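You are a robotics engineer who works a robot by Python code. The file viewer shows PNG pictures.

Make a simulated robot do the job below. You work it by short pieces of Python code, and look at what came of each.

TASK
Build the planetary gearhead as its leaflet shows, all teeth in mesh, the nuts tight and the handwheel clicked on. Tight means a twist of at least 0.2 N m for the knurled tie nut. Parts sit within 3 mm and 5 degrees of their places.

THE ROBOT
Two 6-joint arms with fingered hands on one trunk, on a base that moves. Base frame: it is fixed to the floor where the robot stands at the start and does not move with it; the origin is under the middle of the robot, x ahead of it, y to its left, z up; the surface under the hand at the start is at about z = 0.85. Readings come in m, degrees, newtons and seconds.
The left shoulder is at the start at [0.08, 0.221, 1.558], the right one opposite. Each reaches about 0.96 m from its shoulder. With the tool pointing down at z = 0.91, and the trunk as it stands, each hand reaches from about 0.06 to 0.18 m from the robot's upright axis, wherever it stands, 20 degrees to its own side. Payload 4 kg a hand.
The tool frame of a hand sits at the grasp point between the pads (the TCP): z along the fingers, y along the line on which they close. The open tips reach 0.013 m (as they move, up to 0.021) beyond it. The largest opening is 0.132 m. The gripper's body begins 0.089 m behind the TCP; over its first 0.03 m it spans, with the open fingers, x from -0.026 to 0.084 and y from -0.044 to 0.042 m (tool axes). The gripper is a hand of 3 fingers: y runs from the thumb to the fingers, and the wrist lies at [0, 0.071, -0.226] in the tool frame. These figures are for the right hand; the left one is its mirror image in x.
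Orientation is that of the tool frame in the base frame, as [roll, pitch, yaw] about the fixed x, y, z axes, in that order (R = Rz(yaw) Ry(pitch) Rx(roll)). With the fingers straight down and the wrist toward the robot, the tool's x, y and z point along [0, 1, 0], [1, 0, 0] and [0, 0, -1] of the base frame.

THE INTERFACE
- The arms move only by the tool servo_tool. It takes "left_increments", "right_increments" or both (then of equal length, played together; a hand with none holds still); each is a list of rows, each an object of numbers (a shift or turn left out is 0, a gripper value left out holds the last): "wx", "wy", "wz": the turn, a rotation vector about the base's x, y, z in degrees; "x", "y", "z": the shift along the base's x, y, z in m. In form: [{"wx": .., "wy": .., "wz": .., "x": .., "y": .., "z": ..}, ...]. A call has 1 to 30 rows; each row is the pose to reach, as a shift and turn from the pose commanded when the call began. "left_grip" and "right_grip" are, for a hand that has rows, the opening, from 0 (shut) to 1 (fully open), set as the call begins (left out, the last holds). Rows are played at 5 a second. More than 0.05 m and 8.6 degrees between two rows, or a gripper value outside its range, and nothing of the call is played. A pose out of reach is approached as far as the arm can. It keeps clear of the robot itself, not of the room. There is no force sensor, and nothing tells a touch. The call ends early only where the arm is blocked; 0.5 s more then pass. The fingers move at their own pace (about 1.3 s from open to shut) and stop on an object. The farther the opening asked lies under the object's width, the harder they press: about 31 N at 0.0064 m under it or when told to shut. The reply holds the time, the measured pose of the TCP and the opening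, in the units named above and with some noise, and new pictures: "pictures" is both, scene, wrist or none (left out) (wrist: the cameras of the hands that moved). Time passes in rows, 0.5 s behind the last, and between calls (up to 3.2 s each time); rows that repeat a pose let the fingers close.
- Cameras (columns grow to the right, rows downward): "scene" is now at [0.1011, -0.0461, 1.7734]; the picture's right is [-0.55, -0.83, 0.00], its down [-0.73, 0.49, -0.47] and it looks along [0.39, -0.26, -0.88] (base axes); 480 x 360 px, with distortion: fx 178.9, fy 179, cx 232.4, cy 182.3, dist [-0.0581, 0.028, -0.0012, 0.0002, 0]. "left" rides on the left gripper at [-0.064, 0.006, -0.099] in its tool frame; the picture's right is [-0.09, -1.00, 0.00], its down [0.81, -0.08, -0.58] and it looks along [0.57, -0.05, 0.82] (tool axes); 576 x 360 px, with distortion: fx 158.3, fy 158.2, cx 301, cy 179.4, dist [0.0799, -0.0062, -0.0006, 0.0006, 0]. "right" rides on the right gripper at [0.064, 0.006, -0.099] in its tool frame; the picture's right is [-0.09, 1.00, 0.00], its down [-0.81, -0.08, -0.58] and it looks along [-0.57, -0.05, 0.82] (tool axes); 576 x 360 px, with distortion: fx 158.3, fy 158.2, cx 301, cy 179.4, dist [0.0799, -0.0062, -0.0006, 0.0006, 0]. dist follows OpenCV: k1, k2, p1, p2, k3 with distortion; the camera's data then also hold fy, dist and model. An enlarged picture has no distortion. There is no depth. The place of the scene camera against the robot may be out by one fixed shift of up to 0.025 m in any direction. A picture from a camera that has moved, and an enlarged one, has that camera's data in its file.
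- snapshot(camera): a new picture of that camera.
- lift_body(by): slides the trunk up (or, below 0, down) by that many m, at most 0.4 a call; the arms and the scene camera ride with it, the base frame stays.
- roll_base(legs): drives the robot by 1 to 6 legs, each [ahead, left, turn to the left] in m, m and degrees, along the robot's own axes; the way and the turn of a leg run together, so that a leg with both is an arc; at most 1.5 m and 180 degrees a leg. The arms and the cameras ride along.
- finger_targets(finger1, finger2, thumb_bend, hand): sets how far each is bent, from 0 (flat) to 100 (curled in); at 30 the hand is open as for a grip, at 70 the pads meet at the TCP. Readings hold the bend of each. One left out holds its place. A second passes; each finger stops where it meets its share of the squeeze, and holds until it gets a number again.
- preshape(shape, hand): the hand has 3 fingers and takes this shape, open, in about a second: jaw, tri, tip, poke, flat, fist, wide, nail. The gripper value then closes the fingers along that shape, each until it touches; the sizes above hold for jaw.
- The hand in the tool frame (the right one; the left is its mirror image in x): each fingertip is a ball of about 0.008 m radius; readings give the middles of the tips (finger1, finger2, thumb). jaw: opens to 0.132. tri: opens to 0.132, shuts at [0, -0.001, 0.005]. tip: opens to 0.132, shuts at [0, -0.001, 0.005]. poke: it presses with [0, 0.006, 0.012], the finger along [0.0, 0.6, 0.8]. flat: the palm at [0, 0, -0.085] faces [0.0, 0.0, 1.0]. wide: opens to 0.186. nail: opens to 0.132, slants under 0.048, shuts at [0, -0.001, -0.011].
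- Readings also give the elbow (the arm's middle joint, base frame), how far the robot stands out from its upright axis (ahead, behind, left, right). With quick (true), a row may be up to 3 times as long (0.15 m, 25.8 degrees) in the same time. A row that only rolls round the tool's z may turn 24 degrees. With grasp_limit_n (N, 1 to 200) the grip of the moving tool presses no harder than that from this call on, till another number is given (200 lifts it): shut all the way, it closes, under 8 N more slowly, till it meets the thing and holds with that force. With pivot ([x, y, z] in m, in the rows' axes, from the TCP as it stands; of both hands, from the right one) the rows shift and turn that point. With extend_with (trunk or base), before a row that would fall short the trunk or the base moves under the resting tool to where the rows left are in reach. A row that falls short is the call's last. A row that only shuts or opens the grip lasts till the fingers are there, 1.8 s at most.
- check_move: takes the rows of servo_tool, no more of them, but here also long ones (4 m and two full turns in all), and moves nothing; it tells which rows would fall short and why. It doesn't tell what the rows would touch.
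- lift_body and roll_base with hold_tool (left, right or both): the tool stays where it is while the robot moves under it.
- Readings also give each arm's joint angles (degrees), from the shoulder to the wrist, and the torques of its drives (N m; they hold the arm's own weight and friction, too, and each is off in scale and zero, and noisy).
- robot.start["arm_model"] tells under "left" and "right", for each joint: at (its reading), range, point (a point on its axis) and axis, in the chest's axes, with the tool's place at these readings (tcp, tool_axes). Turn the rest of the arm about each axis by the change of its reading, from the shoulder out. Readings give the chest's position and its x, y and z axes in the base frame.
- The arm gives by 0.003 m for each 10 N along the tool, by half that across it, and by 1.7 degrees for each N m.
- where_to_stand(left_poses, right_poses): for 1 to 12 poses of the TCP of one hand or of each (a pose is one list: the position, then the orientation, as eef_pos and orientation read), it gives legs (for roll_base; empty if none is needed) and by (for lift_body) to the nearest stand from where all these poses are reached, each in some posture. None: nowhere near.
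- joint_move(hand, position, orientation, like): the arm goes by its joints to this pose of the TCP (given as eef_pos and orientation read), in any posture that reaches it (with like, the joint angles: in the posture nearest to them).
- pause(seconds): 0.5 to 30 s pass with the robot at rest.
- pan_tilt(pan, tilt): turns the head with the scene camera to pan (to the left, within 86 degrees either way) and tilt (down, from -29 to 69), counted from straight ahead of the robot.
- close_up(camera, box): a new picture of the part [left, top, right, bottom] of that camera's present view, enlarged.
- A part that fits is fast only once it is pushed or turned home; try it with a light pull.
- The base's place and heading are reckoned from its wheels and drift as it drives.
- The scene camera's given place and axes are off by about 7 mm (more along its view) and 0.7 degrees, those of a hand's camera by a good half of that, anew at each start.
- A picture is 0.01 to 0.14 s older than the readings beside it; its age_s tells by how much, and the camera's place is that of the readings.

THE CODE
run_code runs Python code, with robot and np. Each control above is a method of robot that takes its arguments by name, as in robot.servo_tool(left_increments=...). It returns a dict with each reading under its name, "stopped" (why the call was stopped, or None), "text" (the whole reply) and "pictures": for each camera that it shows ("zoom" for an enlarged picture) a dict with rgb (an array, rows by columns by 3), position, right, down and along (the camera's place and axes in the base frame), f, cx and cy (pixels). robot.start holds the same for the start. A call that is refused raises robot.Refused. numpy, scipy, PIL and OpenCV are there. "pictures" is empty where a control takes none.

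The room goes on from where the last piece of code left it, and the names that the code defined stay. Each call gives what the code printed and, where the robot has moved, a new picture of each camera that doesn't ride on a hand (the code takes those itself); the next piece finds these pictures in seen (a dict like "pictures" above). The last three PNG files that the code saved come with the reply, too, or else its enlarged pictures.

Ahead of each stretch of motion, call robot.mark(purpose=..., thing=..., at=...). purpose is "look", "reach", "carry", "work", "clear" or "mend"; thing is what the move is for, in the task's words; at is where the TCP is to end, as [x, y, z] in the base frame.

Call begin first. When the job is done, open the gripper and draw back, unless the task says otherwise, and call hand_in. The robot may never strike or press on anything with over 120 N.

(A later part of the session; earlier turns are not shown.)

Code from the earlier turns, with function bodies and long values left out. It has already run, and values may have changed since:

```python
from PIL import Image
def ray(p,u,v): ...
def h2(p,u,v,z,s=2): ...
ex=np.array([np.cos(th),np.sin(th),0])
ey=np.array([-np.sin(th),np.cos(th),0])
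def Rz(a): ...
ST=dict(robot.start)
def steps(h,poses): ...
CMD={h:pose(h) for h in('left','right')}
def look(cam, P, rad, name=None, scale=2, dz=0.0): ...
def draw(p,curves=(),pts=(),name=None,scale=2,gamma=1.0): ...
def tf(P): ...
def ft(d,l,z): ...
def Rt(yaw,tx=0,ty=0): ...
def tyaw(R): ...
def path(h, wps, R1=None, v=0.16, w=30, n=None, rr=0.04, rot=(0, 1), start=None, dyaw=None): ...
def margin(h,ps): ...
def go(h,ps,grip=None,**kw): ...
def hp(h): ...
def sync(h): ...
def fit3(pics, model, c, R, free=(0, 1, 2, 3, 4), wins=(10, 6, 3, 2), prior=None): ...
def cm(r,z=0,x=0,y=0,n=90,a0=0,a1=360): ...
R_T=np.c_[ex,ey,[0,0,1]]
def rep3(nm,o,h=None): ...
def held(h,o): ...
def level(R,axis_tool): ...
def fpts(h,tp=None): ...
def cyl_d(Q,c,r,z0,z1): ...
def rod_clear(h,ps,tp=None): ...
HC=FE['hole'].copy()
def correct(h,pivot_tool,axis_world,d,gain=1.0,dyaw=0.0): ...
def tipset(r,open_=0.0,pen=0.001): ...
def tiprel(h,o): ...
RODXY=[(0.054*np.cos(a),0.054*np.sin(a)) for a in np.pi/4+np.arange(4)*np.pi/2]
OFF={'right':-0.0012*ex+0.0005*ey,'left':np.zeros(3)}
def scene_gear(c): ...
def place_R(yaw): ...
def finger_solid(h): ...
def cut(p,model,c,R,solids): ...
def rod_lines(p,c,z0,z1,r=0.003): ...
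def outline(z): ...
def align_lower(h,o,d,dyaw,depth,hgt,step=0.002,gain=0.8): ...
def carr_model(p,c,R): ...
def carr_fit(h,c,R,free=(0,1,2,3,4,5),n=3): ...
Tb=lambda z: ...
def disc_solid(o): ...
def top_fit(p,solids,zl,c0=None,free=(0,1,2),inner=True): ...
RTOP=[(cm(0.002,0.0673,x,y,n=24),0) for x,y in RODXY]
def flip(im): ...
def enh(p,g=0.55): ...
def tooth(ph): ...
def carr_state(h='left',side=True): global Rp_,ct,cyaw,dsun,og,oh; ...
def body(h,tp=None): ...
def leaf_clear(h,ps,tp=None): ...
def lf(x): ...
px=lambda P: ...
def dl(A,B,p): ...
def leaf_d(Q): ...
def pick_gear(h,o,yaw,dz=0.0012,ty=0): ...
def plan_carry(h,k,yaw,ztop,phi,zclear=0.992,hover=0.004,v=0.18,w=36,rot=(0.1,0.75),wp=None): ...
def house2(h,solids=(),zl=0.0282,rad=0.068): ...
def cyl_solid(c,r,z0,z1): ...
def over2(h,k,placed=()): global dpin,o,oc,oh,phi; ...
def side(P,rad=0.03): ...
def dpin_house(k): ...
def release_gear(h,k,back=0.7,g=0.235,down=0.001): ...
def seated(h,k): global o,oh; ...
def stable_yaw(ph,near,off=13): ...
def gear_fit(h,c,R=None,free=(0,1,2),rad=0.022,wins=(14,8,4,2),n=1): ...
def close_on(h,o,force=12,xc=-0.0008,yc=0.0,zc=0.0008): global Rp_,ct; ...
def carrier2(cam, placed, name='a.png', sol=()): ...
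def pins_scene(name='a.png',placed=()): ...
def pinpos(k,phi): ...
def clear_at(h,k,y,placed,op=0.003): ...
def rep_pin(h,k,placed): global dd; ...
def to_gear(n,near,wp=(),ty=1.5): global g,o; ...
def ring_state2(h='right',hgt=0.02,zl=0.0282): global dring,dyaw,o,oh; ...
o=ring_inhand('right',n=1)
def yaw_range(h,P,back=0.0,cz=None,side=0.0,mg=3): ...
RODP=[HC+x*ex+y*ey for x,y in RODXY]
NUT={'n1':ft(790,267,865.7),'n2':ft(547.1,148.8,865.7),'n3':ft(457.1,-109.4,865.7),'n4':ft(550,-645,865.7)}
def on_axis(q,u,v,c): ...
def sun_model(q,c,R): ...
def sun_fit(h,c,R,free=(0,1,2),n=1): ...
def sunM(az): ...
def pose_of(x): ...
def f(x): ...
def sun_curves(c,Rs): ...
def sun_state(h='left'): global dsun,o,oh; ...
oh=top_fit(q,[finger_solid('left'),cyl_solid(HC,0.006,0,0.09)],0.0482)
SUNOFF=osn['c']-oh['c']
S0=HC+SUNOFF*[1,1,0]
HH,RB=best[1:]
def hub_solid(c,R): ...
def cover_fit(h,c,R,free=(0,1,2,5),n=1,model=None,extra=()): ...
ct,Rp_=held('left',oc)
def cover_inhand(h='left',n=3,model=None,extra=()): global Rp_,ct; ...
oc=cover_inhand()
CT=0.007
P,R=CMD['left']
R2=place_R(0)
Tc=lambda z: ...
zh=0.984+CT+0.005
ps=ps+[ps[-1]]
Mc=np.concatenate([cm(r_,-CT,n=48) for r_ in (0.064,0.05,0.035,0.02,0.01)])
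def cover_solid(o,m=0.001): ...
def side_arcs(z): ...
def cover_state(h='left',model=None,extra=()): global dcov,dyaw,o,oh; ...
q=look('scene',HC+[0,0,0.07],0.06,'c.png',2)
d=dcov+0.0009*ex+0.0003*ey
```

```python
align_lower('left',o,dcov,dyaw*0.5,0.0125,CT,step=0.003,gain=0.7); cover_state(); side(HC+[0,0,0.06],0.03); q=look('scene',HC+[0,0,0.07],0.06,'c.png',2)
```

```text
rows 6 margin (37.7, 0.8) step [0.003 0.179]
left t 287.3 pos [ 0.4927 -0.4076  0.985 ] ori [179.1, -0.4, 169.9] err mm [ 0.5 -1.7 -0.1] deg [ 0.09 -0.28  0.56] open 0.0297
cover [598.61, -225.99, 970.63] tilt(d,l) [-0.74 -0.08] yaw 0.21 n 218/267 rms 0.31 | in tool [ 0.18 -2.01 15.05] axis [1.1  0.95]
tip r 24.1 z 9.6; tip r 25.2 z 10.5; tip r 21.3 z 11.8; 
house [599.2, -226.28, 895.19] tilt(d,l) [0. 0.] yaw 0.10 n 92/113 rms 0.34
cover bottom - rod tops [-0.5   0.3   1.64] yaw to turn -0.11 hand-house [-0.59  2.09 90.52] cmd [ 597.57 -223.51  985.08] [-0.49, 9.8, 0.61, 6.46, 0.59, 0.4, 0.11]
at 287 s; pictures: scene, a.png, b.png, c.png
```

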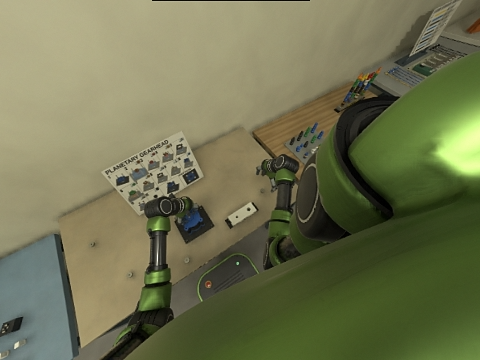

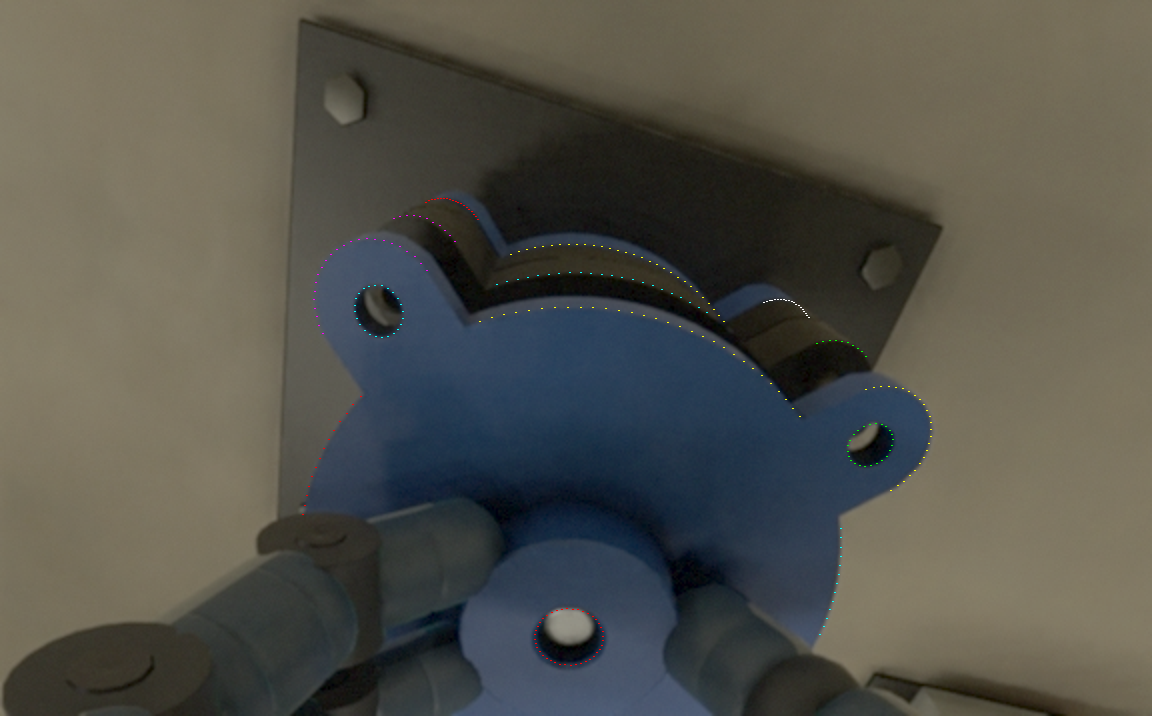

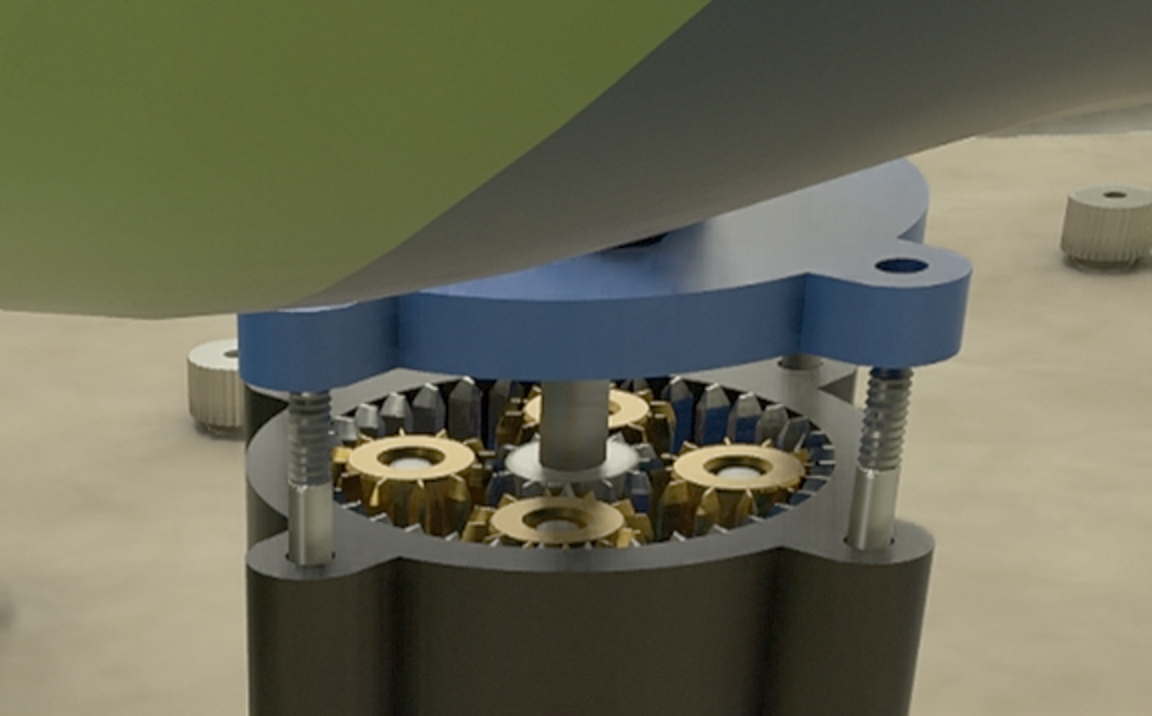

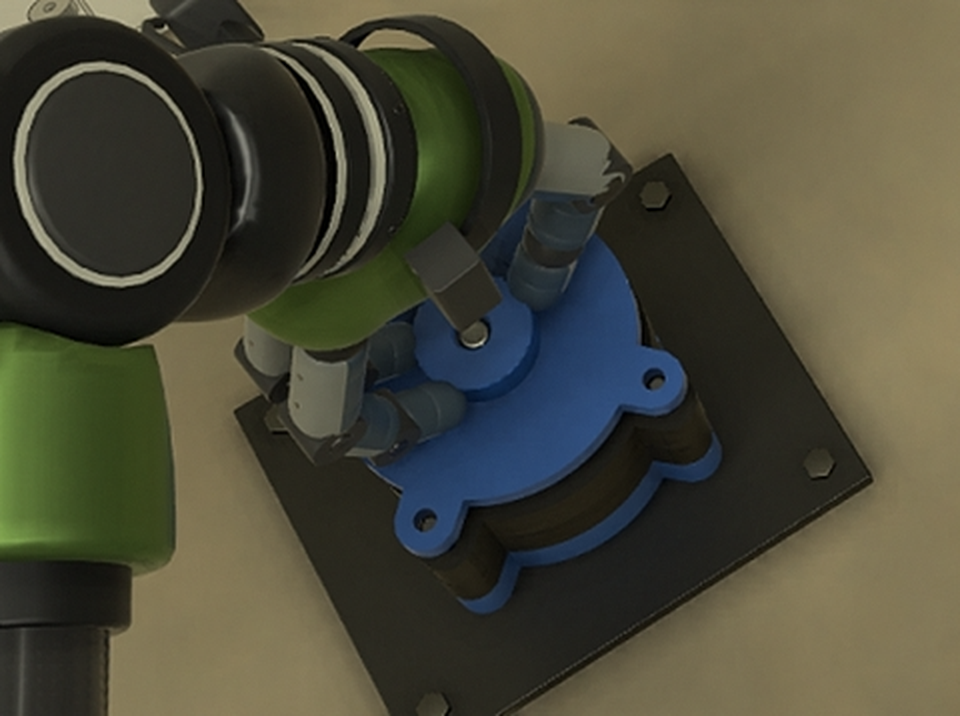

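```python
align_lower('left',o,dcov,0,0.0062,CT,step=0.0016,gain=0.5)
COV2=outline(0)
cover_state(model=COV2+[(cm(0.018,HH,n=40,a0=-60,a1=60),0)]); side(HC+[0,0,0.06],0.03)
```

```text
rows 5 margin (38.8, 1.5) step [0.002 0.743]
left t 288.7 pos [ 0.4931 -0.4064  0.9793] ori [179.0, -1.1, 169.8] err mm [ 0.4 -0.2  0.4] deg [ 0.15 -0.33  0.46] open 0.0297
cover [598.62, -226.1, 964.39] tilt(d,l) [0.52 0.13] yaw 0.07 n 171/196 rms 0.26 | in tool [ 0.39 -1.98 15.15] axis [0.56 1.02]
tip r 24.1 z 9.9; tip r 25.1 z 10.5; tip r 21.3 z 11.9; 
house [597.88, -225.99, 895.1] tilt(d,l) [0. 0.] yaw 0.04 n 96/108 rms 0.39
cover bottom - rod tops [ 0.67 -0.12 -4.5 ] yaw to turn -0.02 hand-house [ 1.14  1.69 84.46] cmd [ 598.11 -223.63  978.87] [-0.07, 9.78, 0.54, 6.52, 0.58, 0.5, 0.05]
at 289 s; pictures: scene, a.png, b.png
```

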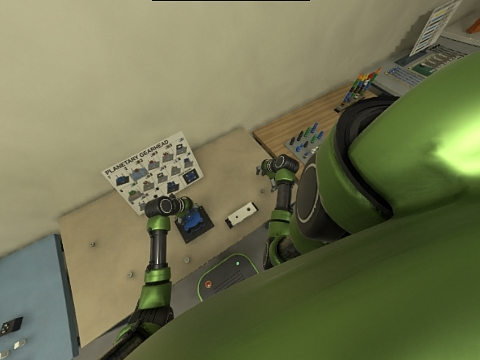

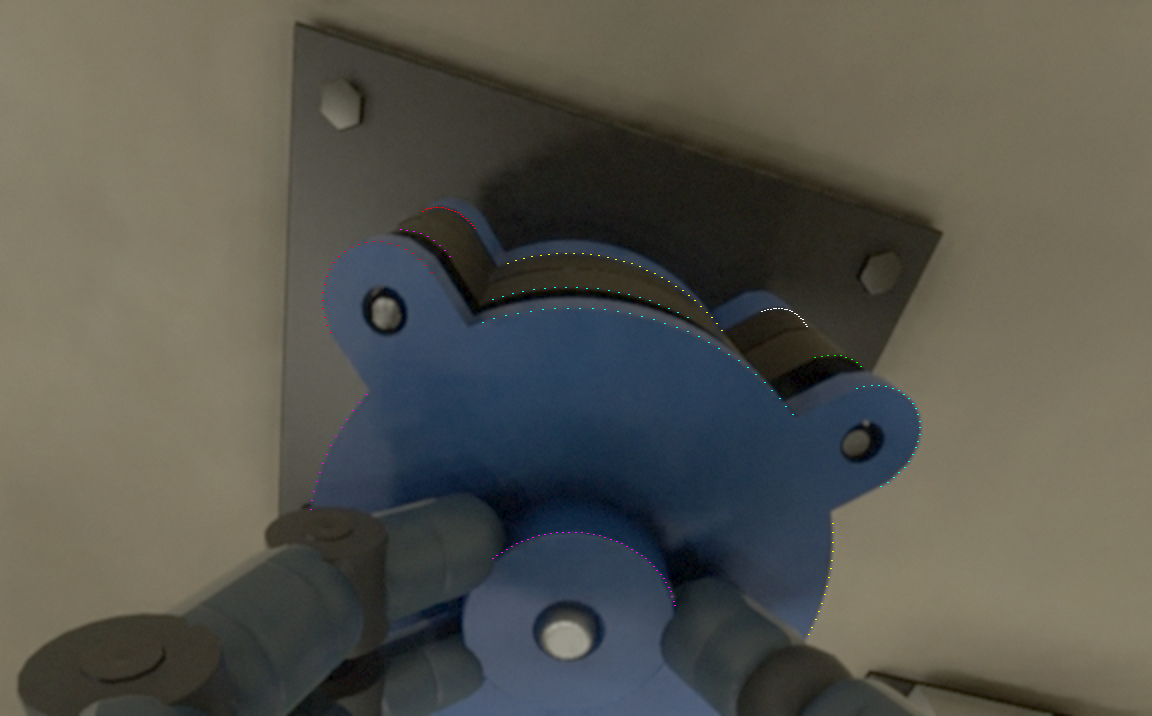

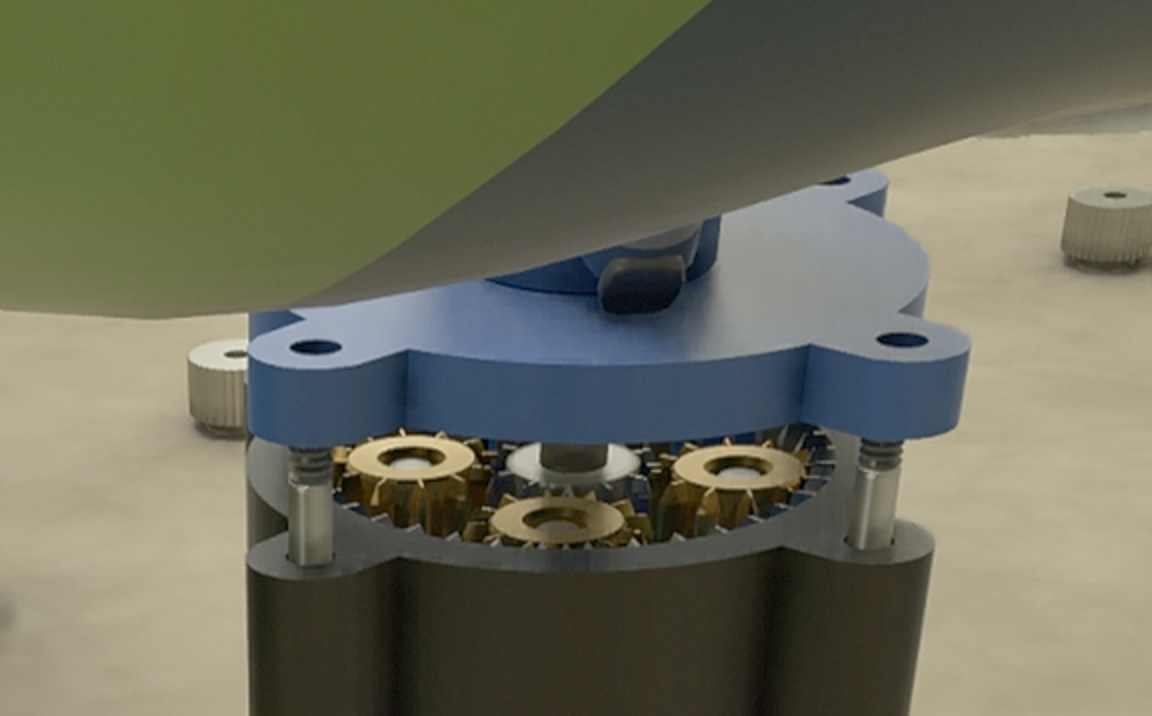

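```python
P1,R1=correct('left',ct,o['R'][:,2],-0.0004*ex,gain=0.6)
go('left',[(P1+[0,0,-z],R1) for z in (0.002,0.0055,0.009,0.0118,0.0135)])
o=cover_inhand(n=1,model=COV2+[(cm(0.018,HH,n=40,a0=-60,a1=60),0)]); print(ST['left_joint torques']); draw(enh(o['p'],0.6),o['curves'],name='a.png'); side(HC+[0,0,0.06],0.03)
```

```text
rows 5 margin (40.1, 1.0) step [0.004 0.324]
left t 290.1 pos [ 0.4911 -0.4077  0.9668] ori [179.0, -1.1, 169.8] err mm [-1.2 -1.7  1.4] deg [ 0.18 -0.01  0.46] open 0.0295
cover [597.66, -226.75, 951.82] tilt(d,l) [-0.19  0.  ] yaw -0.19 n 168/194 rms 0.25 | in tool [ 0.24 -1.83 15.23] axis [1.29 1.07]
tip r 24.0 z 9.8; tip r 25.0 z 10.7; tip r 21.5 z 11.9; 
[-0.18, 9.01, 0.71, 6.33, 0.6, 0.4, 0.1]
at 290 s; pictures: scene, a.png, b.png
```

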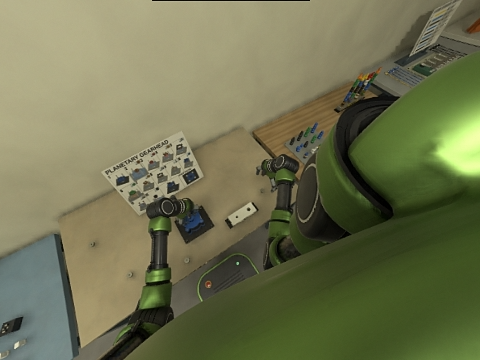

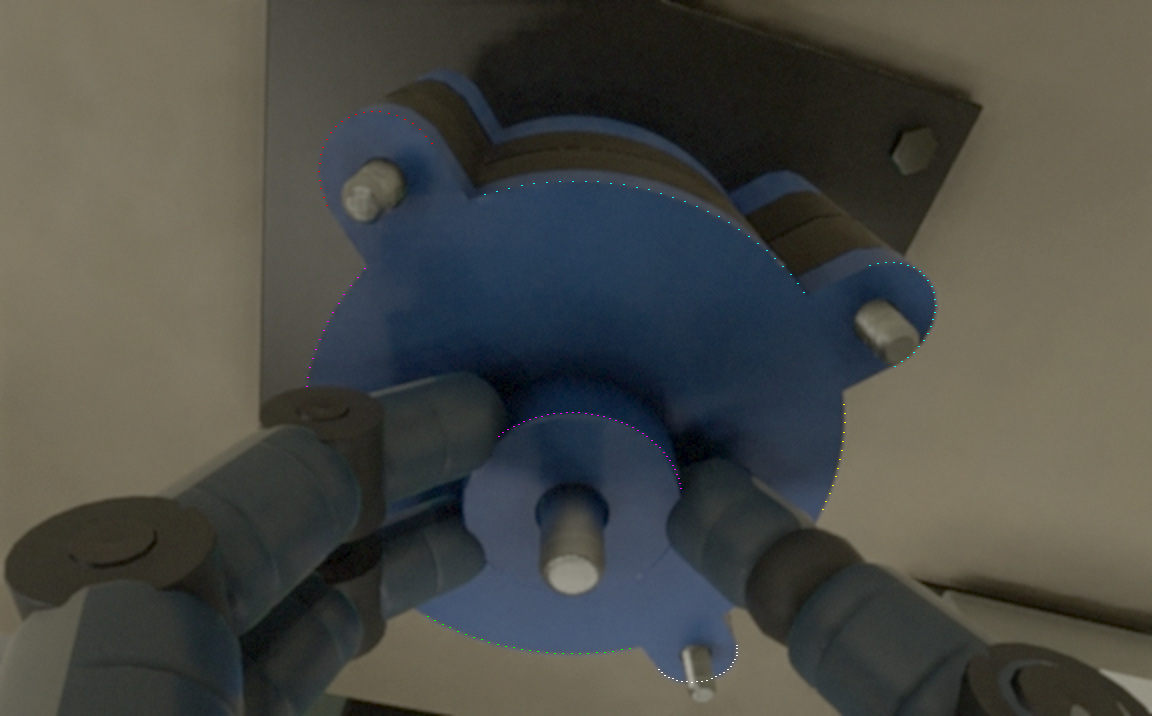

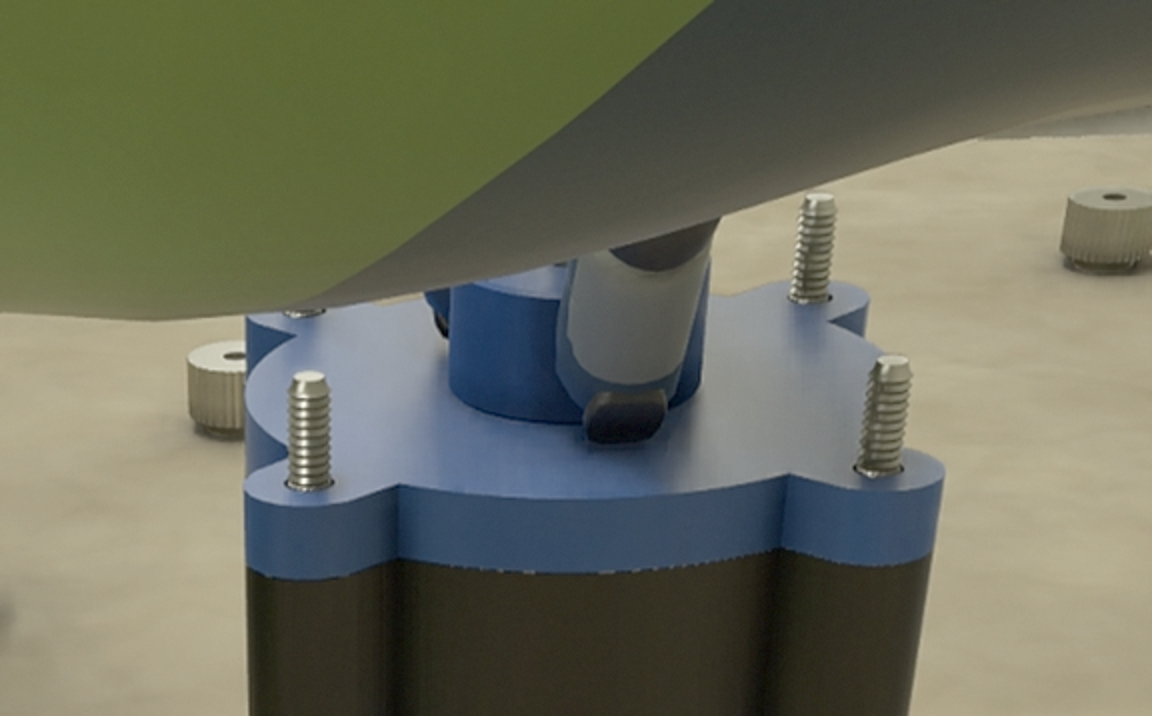

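```python
print(yaw_range('left',NUT['n3']),yaw_range('left',NUT['n3']+[0,0,0.1]))
sync('left'); P,R=CMD['left']; RN=Rt(215,-1.5,1.0); T=NUT['n3']+[0,0,0.032]
ps=[(P,R)]*2+path('left',[np.r_[P[:2],1.014],np.r_[P[:2]*0.15+0.85*T[:2],1.0],T],RN,v=0.18,rot=(0.3,0.9),rr=0.015); ps=ps+[ps[-1]]
tp=tipset(0.018,0.004,0.002)[0]; F,rr=fpts('left',tp); S0=HC.copy()
print(len(ps),'shaft',round(1e3*min((cyl_d(p+F@R_.T,S0,0.005,0.9,0.984)-rr).min() for p,R_ in ps),1),rod_clear('left',ps,tp),'body',round(1e3*min((cyl_d(p+F@R_.T,S0,0.064,0.85,0.953)-rr).min() for p,R_ in ps[4:]),1),margin('left',ps),steps('left',ps))
robot.mark(purpose='reach',thing='knurled nut',at=[float(x) for x in NUT['n3']])
go('left',ps,grip=0.32)
q=look('left',NUT['n3'],0.022,'a.png',2); qn=q
q=look('right',NUT['n3'],0.02); flip(draw(enh(q,0.8))).save('b.png')
q=look('right',NUT['n4'],0.02); draw(enh(q,0.8)).save('c.png')
```

```text
[(-114, 132), (99, 135)] [(-114, 99), (135, 96)]
15 shaft 13.7 13.1 body 42.7 (25.3, 7.7) (np.float64(0.03320972914239971), np.float64(4.854185036183129))
rows 15 margin (25.3, 7.7) step [0.033 4.854]
left t 294.1 pos [ 0.398  -0.2494  0.8968] ori [178.6, -1.1, -164.3] err mm [ 1.6  2.6 -0.9] deg [-0.12  0.07 -0.3 ] open 0.0423
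at 294 s; pictures: scene, a.png, b.png, c.png
```

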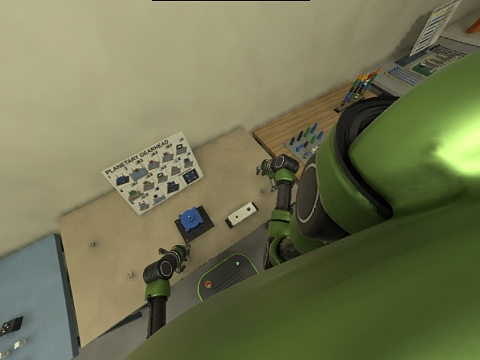

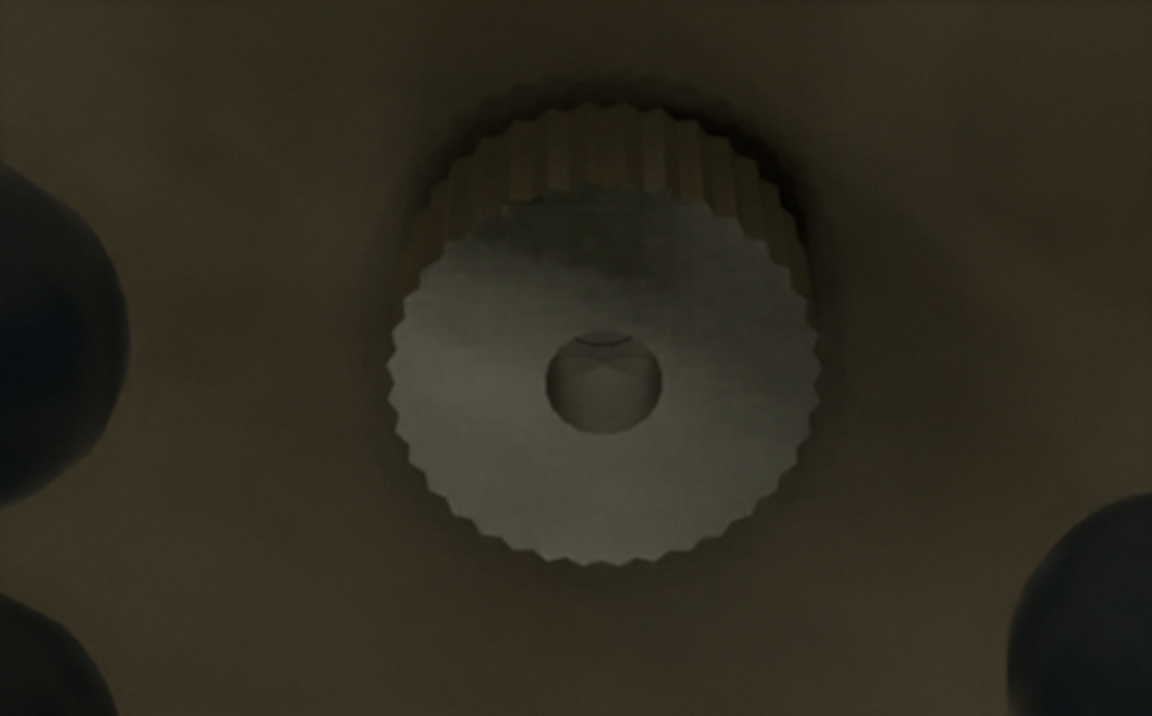

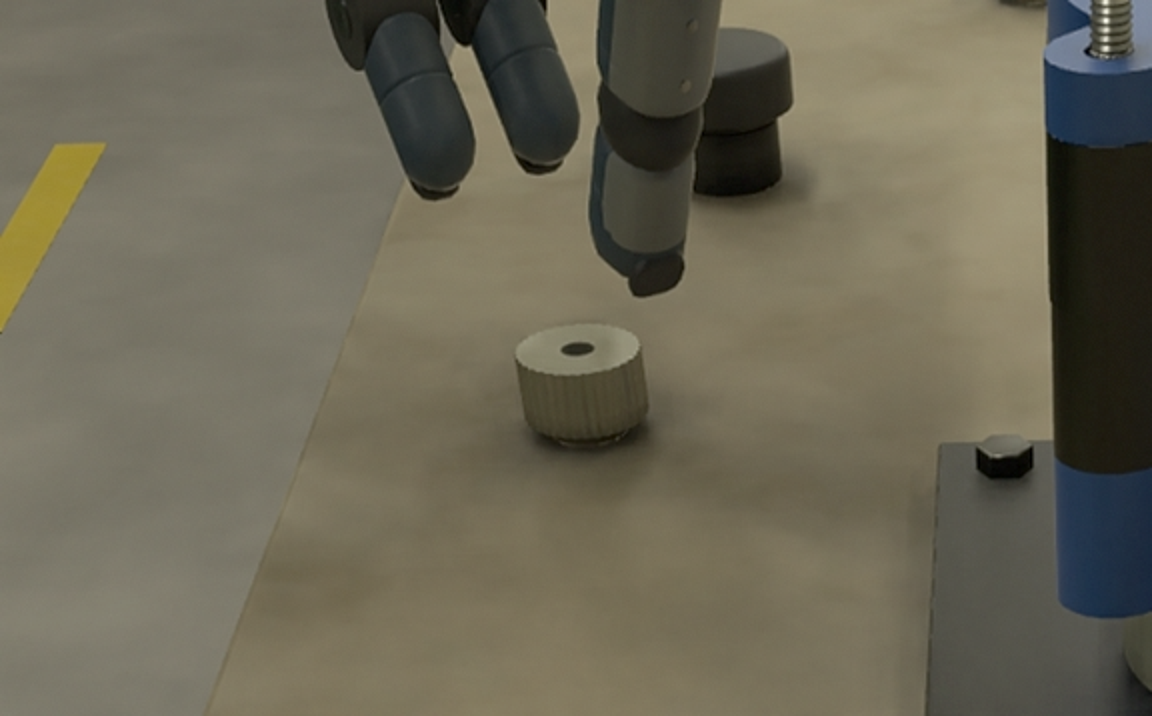

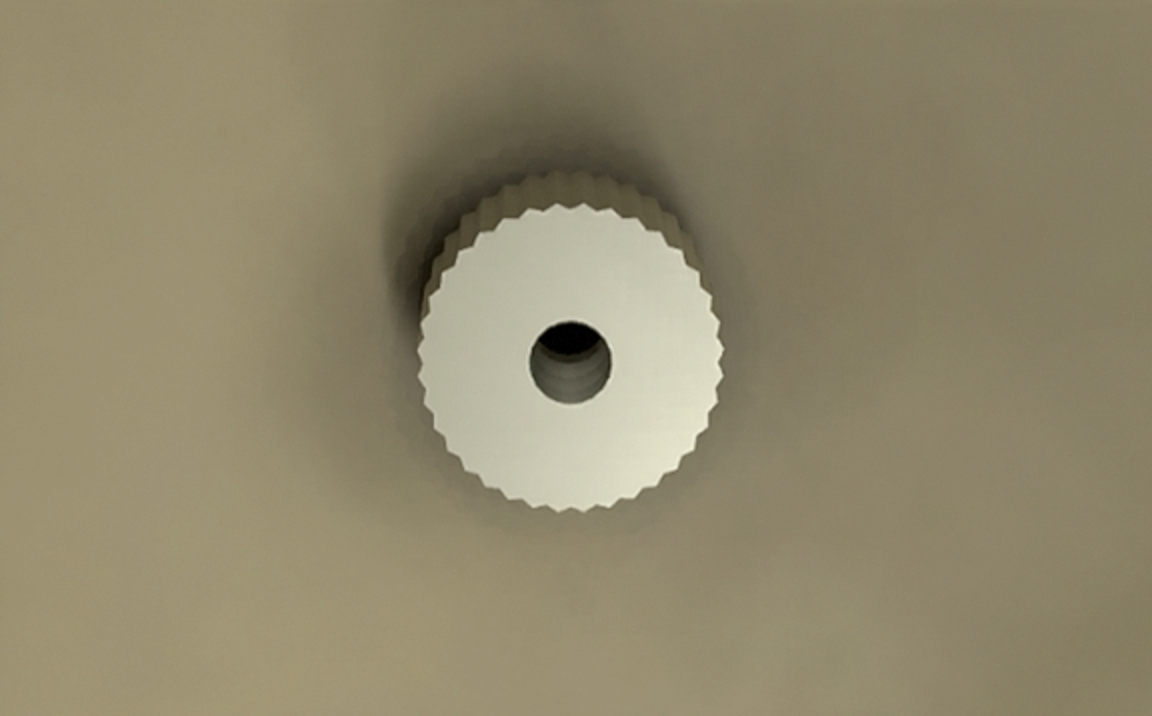

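```python
def tri(obs):
    A=np.zeros((3,3)); b=np.zeros(3)
    for p,u,v in obs:
        o_,d_=ray(p,(u+.5)/2-.5,(v+.5)/2-.5); M=np.eye(3)-np.outer(d_,d_); A+=M; b+=M@o_
    return np.linalg.solve(A,b)
qr=look('right',NUT['n3'],0.02); Hh,Ww=qr['rgb'].shape[:2]
Pn=tri([(qn,604,382),(qr,2*Ww-1-577,2*Hh-1-349)]); print(tf(Pn))
for z in (0.864,0.866,0.868,0.870):
    c=h2(qn,604,382,z); print(z,tf(c),'r out',np.linalg.norm(h2(qn,387,367,z)-h2(qn,821,371,z))/2*1e3,'bore',np.linalg.norm(h2(qn,546,382,z)-h2(qn,662,382,z))/2*1e3, 'knurl bottom',)
c=h2(qn,604,382,0.866)
flip(draw(enh(qr,0.8),[c+cm(0.012,0),c+cm(0.012,-0.012),c+cm(0.008,-0.014)],scale=4)).crop((900,550,1450,1000)).resize((1100,900),Image.BICUBIC).save('b.png')
draw(enh(qn,0.6),[c+cm(0.012,0),c+cm(0.012,-0.012),c+cm(0.0033,0),c+cm(0.0033,-0.006),c+cm(0.0033,-0.012)],name='a.png')
```

```text
[ 457.64 -110.38  865.33]
0.864 [ 457.55 -110.81  864.  ] r out 12.463644677052711 bore 3.342134633356795 knurl bottom
0.866 [ 458.35 -110.07  866.  ] r out 12.271424354313709 bore 3.2905906256040898 knurl bottom
0.868 [ 459.16 -109.34  868.  ] r out 12.079204031574681 bore 3.2390466178513844 knurl bottom
0.87 [ 459.96 -108.61  870.  ] r out 11.886983708835679 bore 3.187502610098666 knurl bottom
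at 294 s; pictures: b.png, a.png
```

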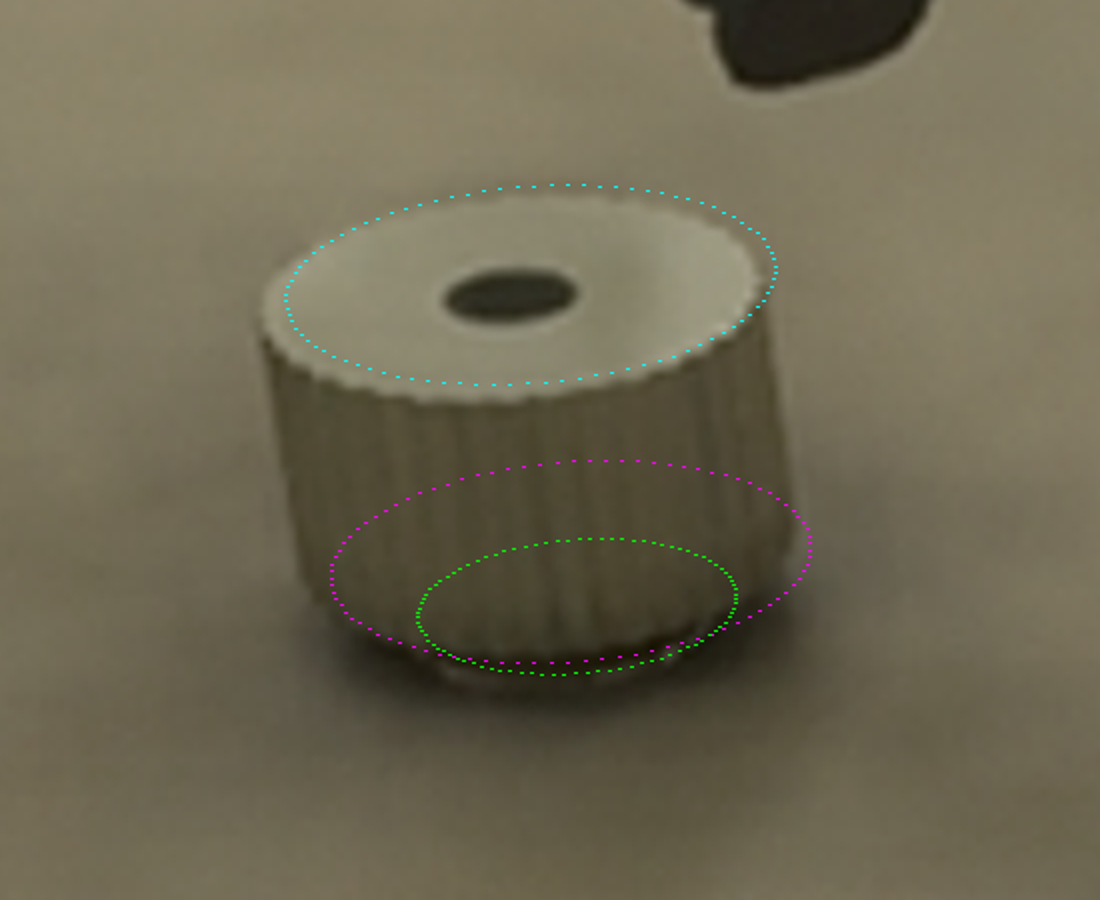

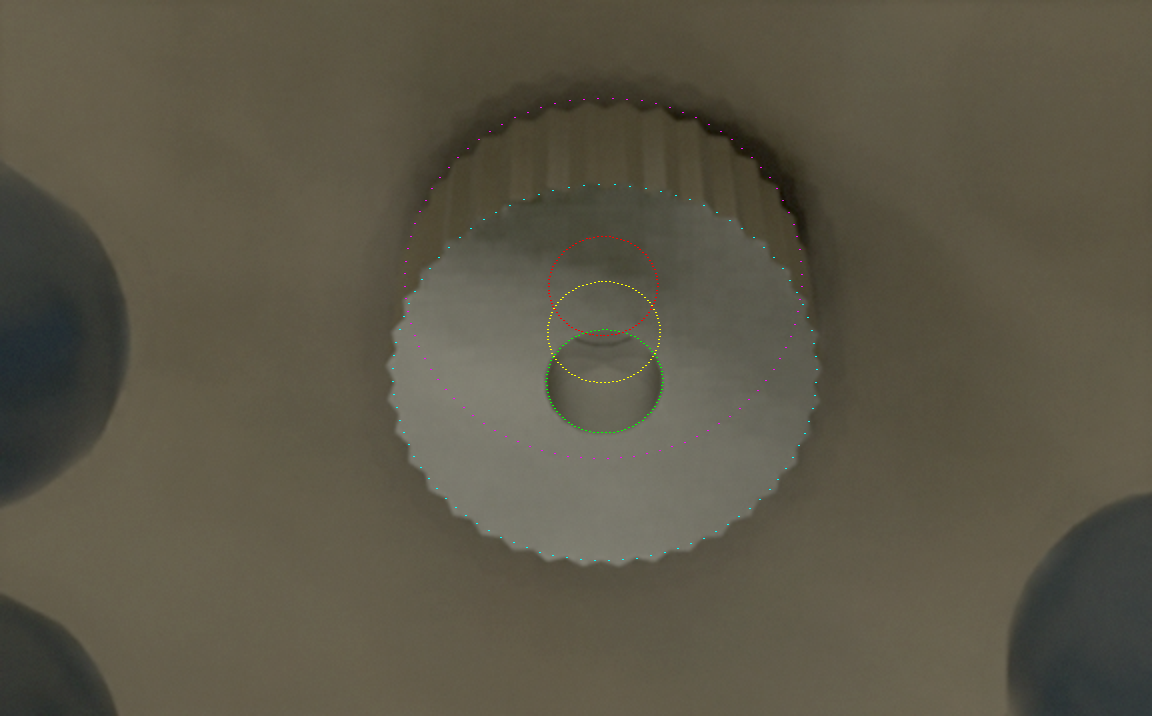

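```python
NRO,NRI,NB,NH,NK=0.01234,0.0118,0.00331,0.014,0.0115
def zig(z=0,a0=0,a1=360):
    A=np.radians(np.arange(0,360,5.)); V=np.c_[np.where(np.arange(72)%2==0,NRO,NRI)*np.cos(A),np.where(np.arange(72)%2==0,NRO,NRI)*np.sin(A),0*A+z]; V2=np.roll(V,-1,0)
    M=np.stack([V*(1-t)+V2*t for t in (0,1/3,2/3)],1).reshape(-1,3); a=(np.degrees(np.arctan2(M[:,1],M[:,0]))-a0)%360; i=np.argsort(a); return M[i][a[i]<=a1-a0]
def nut_fit(h,c,R=None,free=(0,1,2),show='a.png',bore=True,quiet=False,spread=0.0015):
    R=R_T if R is None else R; q=look(h,c,0.02); qq=enh(q,0.6); sol=[finger_solid(h)]; v=R.T@(q['position']-c); a=np.degrees(np.arctan2(v[1],v[0])); rm=(NRO+NRI)/2
    M=cut(q,[(cm(rm,0,n=120),0),(cm(rm,-NK,n=40,a0=a-60,a1=a+60),0)],c,R,sol)+([(cm(NB,0,n=48),0)] if bore else [])
    dv=(c-q['position'])/np.linalg.norm(c-q['position']); C=[]
    for d in [0*dv]+[s*spread*np.array(q[k]) for k in ('right','down') for s in (1,-1)]:
        try: C.append(fit3([qq],M,c+d,R,free=(0,1,2),wins=(20,10,6)))
        except Exception: pass
    o=max(C,key=lambda x:x['n']); C=[]
    for da in (0,2.5,5,7.5):
        R1=R@Rz(np.radians(da)); M2=cut(q,[(zig(),0),(zig(-NK,a-da-55,a-da+55),0)],o['c'],R1,sol)+([(cm(NB,0,n=48),0)] if bore else [])
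        try: C.append(fit3([qq],M2,o['c'],R1,free=tuple(free)+(5,),wins=(5,3,2)))
        except Exception: pass
    o=max(C,key=lambda x:x['n']); o['p']=q; o['ph']=float(np.degrees(np.arctan2(o['R'][:,0]@ey,o['R'][:,0]@ex))%10)
    if not quiet: rep3('nut',o,h); tiprel(h,o)
    if show: draw(qq,o['curves'],name=show)
    return o
on=nut_fit('left',Pn); assert on['n']>120
def pick_nut(h,o,yaw,dz=0.0006,ty=1.0):
    sync(h); R=Rt(yaw,-1.5,ty if h=='left' else 0); T=o['c']-R@np.array([-0.0008 if h=='left' else 0,0.0003,dz]); P=CMD[h][0]
    ps=path(h,[T+[0,0,min(0.014,(P[2]-T[2])*0.5)],T],R,v=0.045,rot=(0,0.6)); go(h,ps+[ps[-1]],grip=0.28)
    return nut_fit(h,o['c'],o['R'])
on=pick_nut('left',on,215)
```

```text
nut [458.53, -109.86, 866.64] tilt(d,l) [0. 0.] yaw 5.92 n 238/330 rms 0.34 | in tool [ 0.8  -4.15 30.71] axis [1.06 1.36]
tip r 35.0 z 26.6; tip r 33.7 z 27.7; tip r 27.7 z 26.2; 
rows 6 margin (37.1, 1.7) step [0.008 0.143]
left t 295.7 pos [ 0.3956 -0.255   0.8666] ori [178.4, -1.1, -163.8] err mm [-1.5 -1.3 -0.6] deg [0.07 0.12 0.2 ] open 0.0363
nut [457.74, -109.88, 865.79] tilt(d,l) [0. 0.] yaw 5.88 n 217/330 rms 0.35 | in tool [-1.07  1.94  0.9 ] axis [1.02 1.49]
tip r 26.8 z -5.5; tip r 27.6 z -2.6; tip r 30.5 z -4.6;
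at 296 s; pictures: scene, a.png
```

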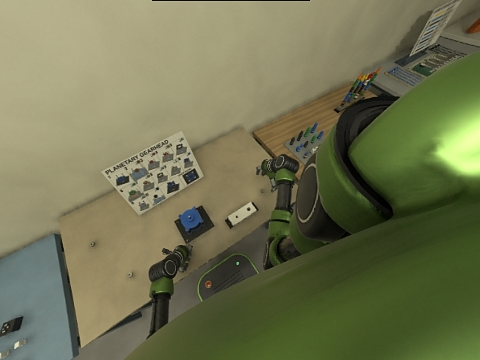

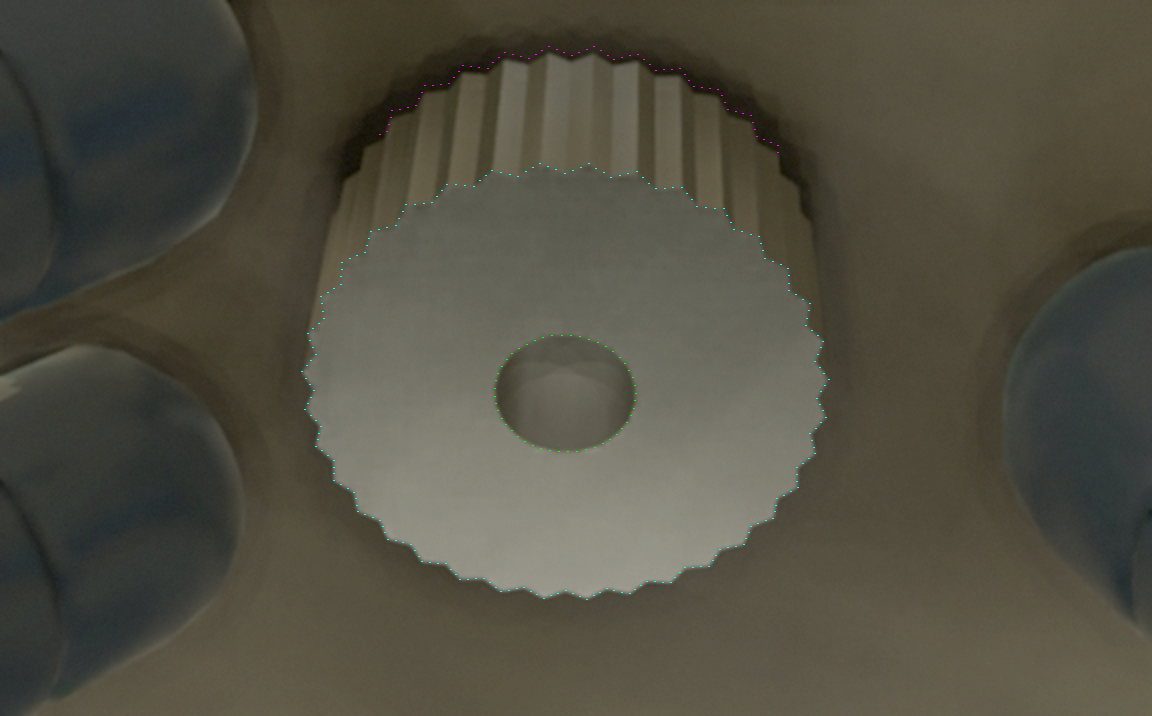

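```python
NK=0.011
def close_nut(h,o,force=12,xc=-0.0008,yc=0.0005,zc=0.0002):
    global ct,Rp_
    c_,_=held(h,o); P,R=CMD[h]; d=np.array([(c_[0]-xc)*0.7,(c_[1]-yc)*0.7,(c_[2]-zc)*0.8]); T=(P+R@d,R)
    go(h,[T]*4,grip=0.0,grasp_limit_n=force)
    P,R=hp(h); o=nut_fit(h,P+R@np.array([xc,yc,zc]),o['R'],free=(0,1,2,3,4)); ct,Rp_=held(h,o); return o
on=close_nut('left',on)
def plan_nut(h,k,yaw,wp,hover=0.004,zclear=1.0,rot=(0.1,0.8)):
    sync(h); R2=level(Rt(yaw),Rp_[:,2]); Tb=lambda z:np.r_[(RODP[k]+OFF[h])[:2],z]-R2@ct
    ps=path(h,wp+[Tb(zclear),Tb(0.9635+hover+NH)],R2,v=0.18,w=36,rot=rot,rr=0.02); ps=ps+[ps[-1]]; F,rr=fpts(h); F=np.r_[F,ct+cm(0.012,-NH,n=12)@Rp_.T]; rr=np.r_[rr,np.zeros(12)]
    print(len(ps),'shaft',round(1e3*min((cyl_d(p+F@R_.T,HC,0.005,0.9,0.984)-rr).min() for p,R_ in ps),1),'hub',round(1e3*min((cyl_d(p+F@R_.T,HC,0.018,0.9,0.967)-rr).min() for p,R_ in ps),1),'rods/nuts',[round(1e3*min((cyl_d(p+F@R_.T,RODP[j],0.0125,0.9,0.968)-rr).min() for p,R_ in ps),1) for j in range(4) if j!=k],'body',round(1e3*min((cyl_d(p+F@R_.T,HC,0.064,0.85,0.954)-rr).min() for p,R_ in ps),1),'leaf',leaf_clear(h,ps),margin(h,ps),steps(h,ps)); return ps
P=hp('left')[0]
ps=plan_nut('left',3,222,[P+[0,0,0.04],ft(490,-150,1010),ft(570,-250,1015)],zclear=1.008)
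```

```text
rows 4 margin (38.7, 1.4) step [0.001 0.   ]
left t 297.1 pos [ 0.3947 -0.2537  0.8646] ori [178.4, -1.1, -163.8] err mm [-2.3 -1.1 -2.1] deg [0.07 0.12 0.2 ] open 0.0172
nut [456.81, -110.31, 865.88] tilt(d,l) [-0.67  0.84] yaw 7.42 n 216/280 rms 0.35 | in tool [-0.53  0.1   0.  ] axis [1.12 2.56]
tip r 19.1 z -4.8; tip r 20.9 z -4.1; tip r 16.4 z -3.6; 
15 shaft 13.4 hub 14.5 rods/nuts [np.float64(34.0), np.float64(31.6), np.float64(31.9)] body 13.5 leaf 176.5 (3.7, 6.6) (np.float64(0.034838070135603645), np.float64(0.947030585699986))
at 297 s; pictures: scene, a.png
```

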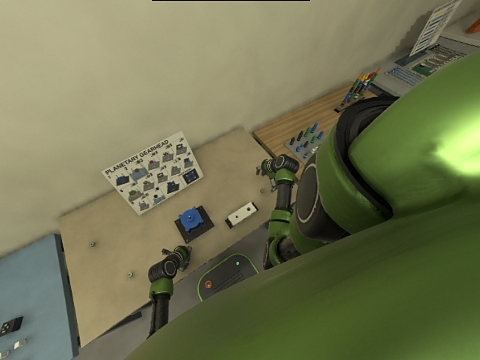

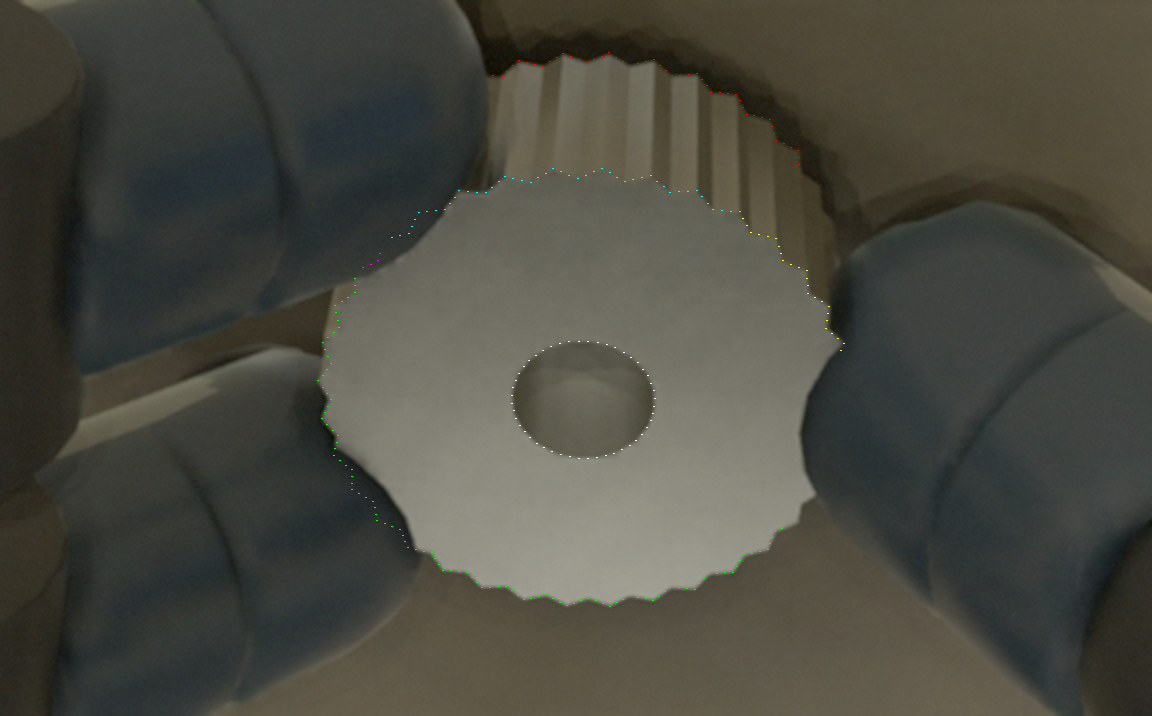

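```python
robot.mark(purpose='carry',thing='knurled nut',at=[float(x) for x in RODP[3]+[0,0,0.075]])
go('left',ps)
ZC=0.0562
def cover_pose(h,sol=(),done=(),show='c.png'):
    # the cover on its rods, as this hand's camera sees it
    q=look(h,HC+[0,0,0.055],0.07); c=HC+OFF[h]+[0,0,ZC-0.0015]-(0.001*ey if h=='left' else 0); sol=[finger_solid(h),hub_solid(c,R_T),cyl_solid(c,0.006,0,0.032)]+list(sol)+[cyl_solid(RODP[j],0.013,0.055,0.071) for j in done]
    M=outline(0)+[(cm(0.018,HH,n=90),0),(cm(0.00355,0.0304,n=30),0)]+[(m-[0,0,ZC],p_) for j,(m,p_) in enumerate(RTOP) if j not in done]; M=cut(q,M,c,R_T,sol)
    qq=enh(q,0.6); oc=max((fit3([qq],M,c+dx*ex+dy*ey,R_T,free=(0,1,2),wins=(10,6,3,2)) for dx in (-.001,.001) for dy in (-.001,.001)),key=lambda x:x['n'])
    if show: draw(qq,oc['curves'],name=show)
    return oc
def nut_state(h,k,done=(),bore=True,obs='right'):
    global on,oc,dnut,ct,Rp_
    P,R=hp(h); on=nut_fit(h,P+R@ct,R@Rp_,free=(0,1,2,3,4),bore=bore); ct,Rp_=held(h,on)
    oc=cover_pose(h,[cyl_solid(on['c'],0.0135,-0.015,0.001)],done); rep3('cover',oc); rod=oc['c']+(RODP[k]-HC)+[0,0,0.0668-ZC]; dnut=rod-(on['c']-NH*on['R'][:,2])
    print('nut bottom - rod top',-tf(dnut),'nut top over cover %.2f'%((on['c']-oc['c'])[2]*1e3),'hand yaw %.1f'%(tyaw(R)%360),'cmd',tf(CMD[h][0]),ST[h+'_joint torques'])
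    if obs: q=look(obs,RODP[k]+[0,0,0.068],0.02); flip(draw(enh(q,0.7),scale=3)).crop((464,237,1264,837)).save('b.png')
nut_state('left',3)
```

```text
rows 15 margin (3.7, 6.6) step [0.035 0.947]
left t 300.4 pos [ 0.5159 -0.4576  0.9806] ori [177.2, -1.0, -157.0] err mm [ 0.4 -1.5 -0.9] deg [ 0.26 -0.01 -0.03] open 0.0163
nut [637.72, -264.05, 981.61] tilt(d,l) [-0.36 -1.13] yaw 14.42 n 200/275 rms 0.41 | in tool [-0.6   0.03  0.22] axis [1.99 2.09]
tip r 19.1 z -4.8; tip r 20.2 z -3.8; tip r 16.2 z -5.0; 
cover [598.76, -225.08, 950.66] tilt(d,l) [0. 0.] yaw 0.00 n 140/211 rms 0.38
nut bottom - rod top [ 0.86 -0.51  6.36] nut top over cover 30.95 hand yaw 221.9 cmd [ 635.94 -263.37  981.51] [-0.04, 10.58, 0.52, 5.98, 0.23, 0.61, 0.09]
at 300 s; pictures: scene, a.png, c.png, b.png
```

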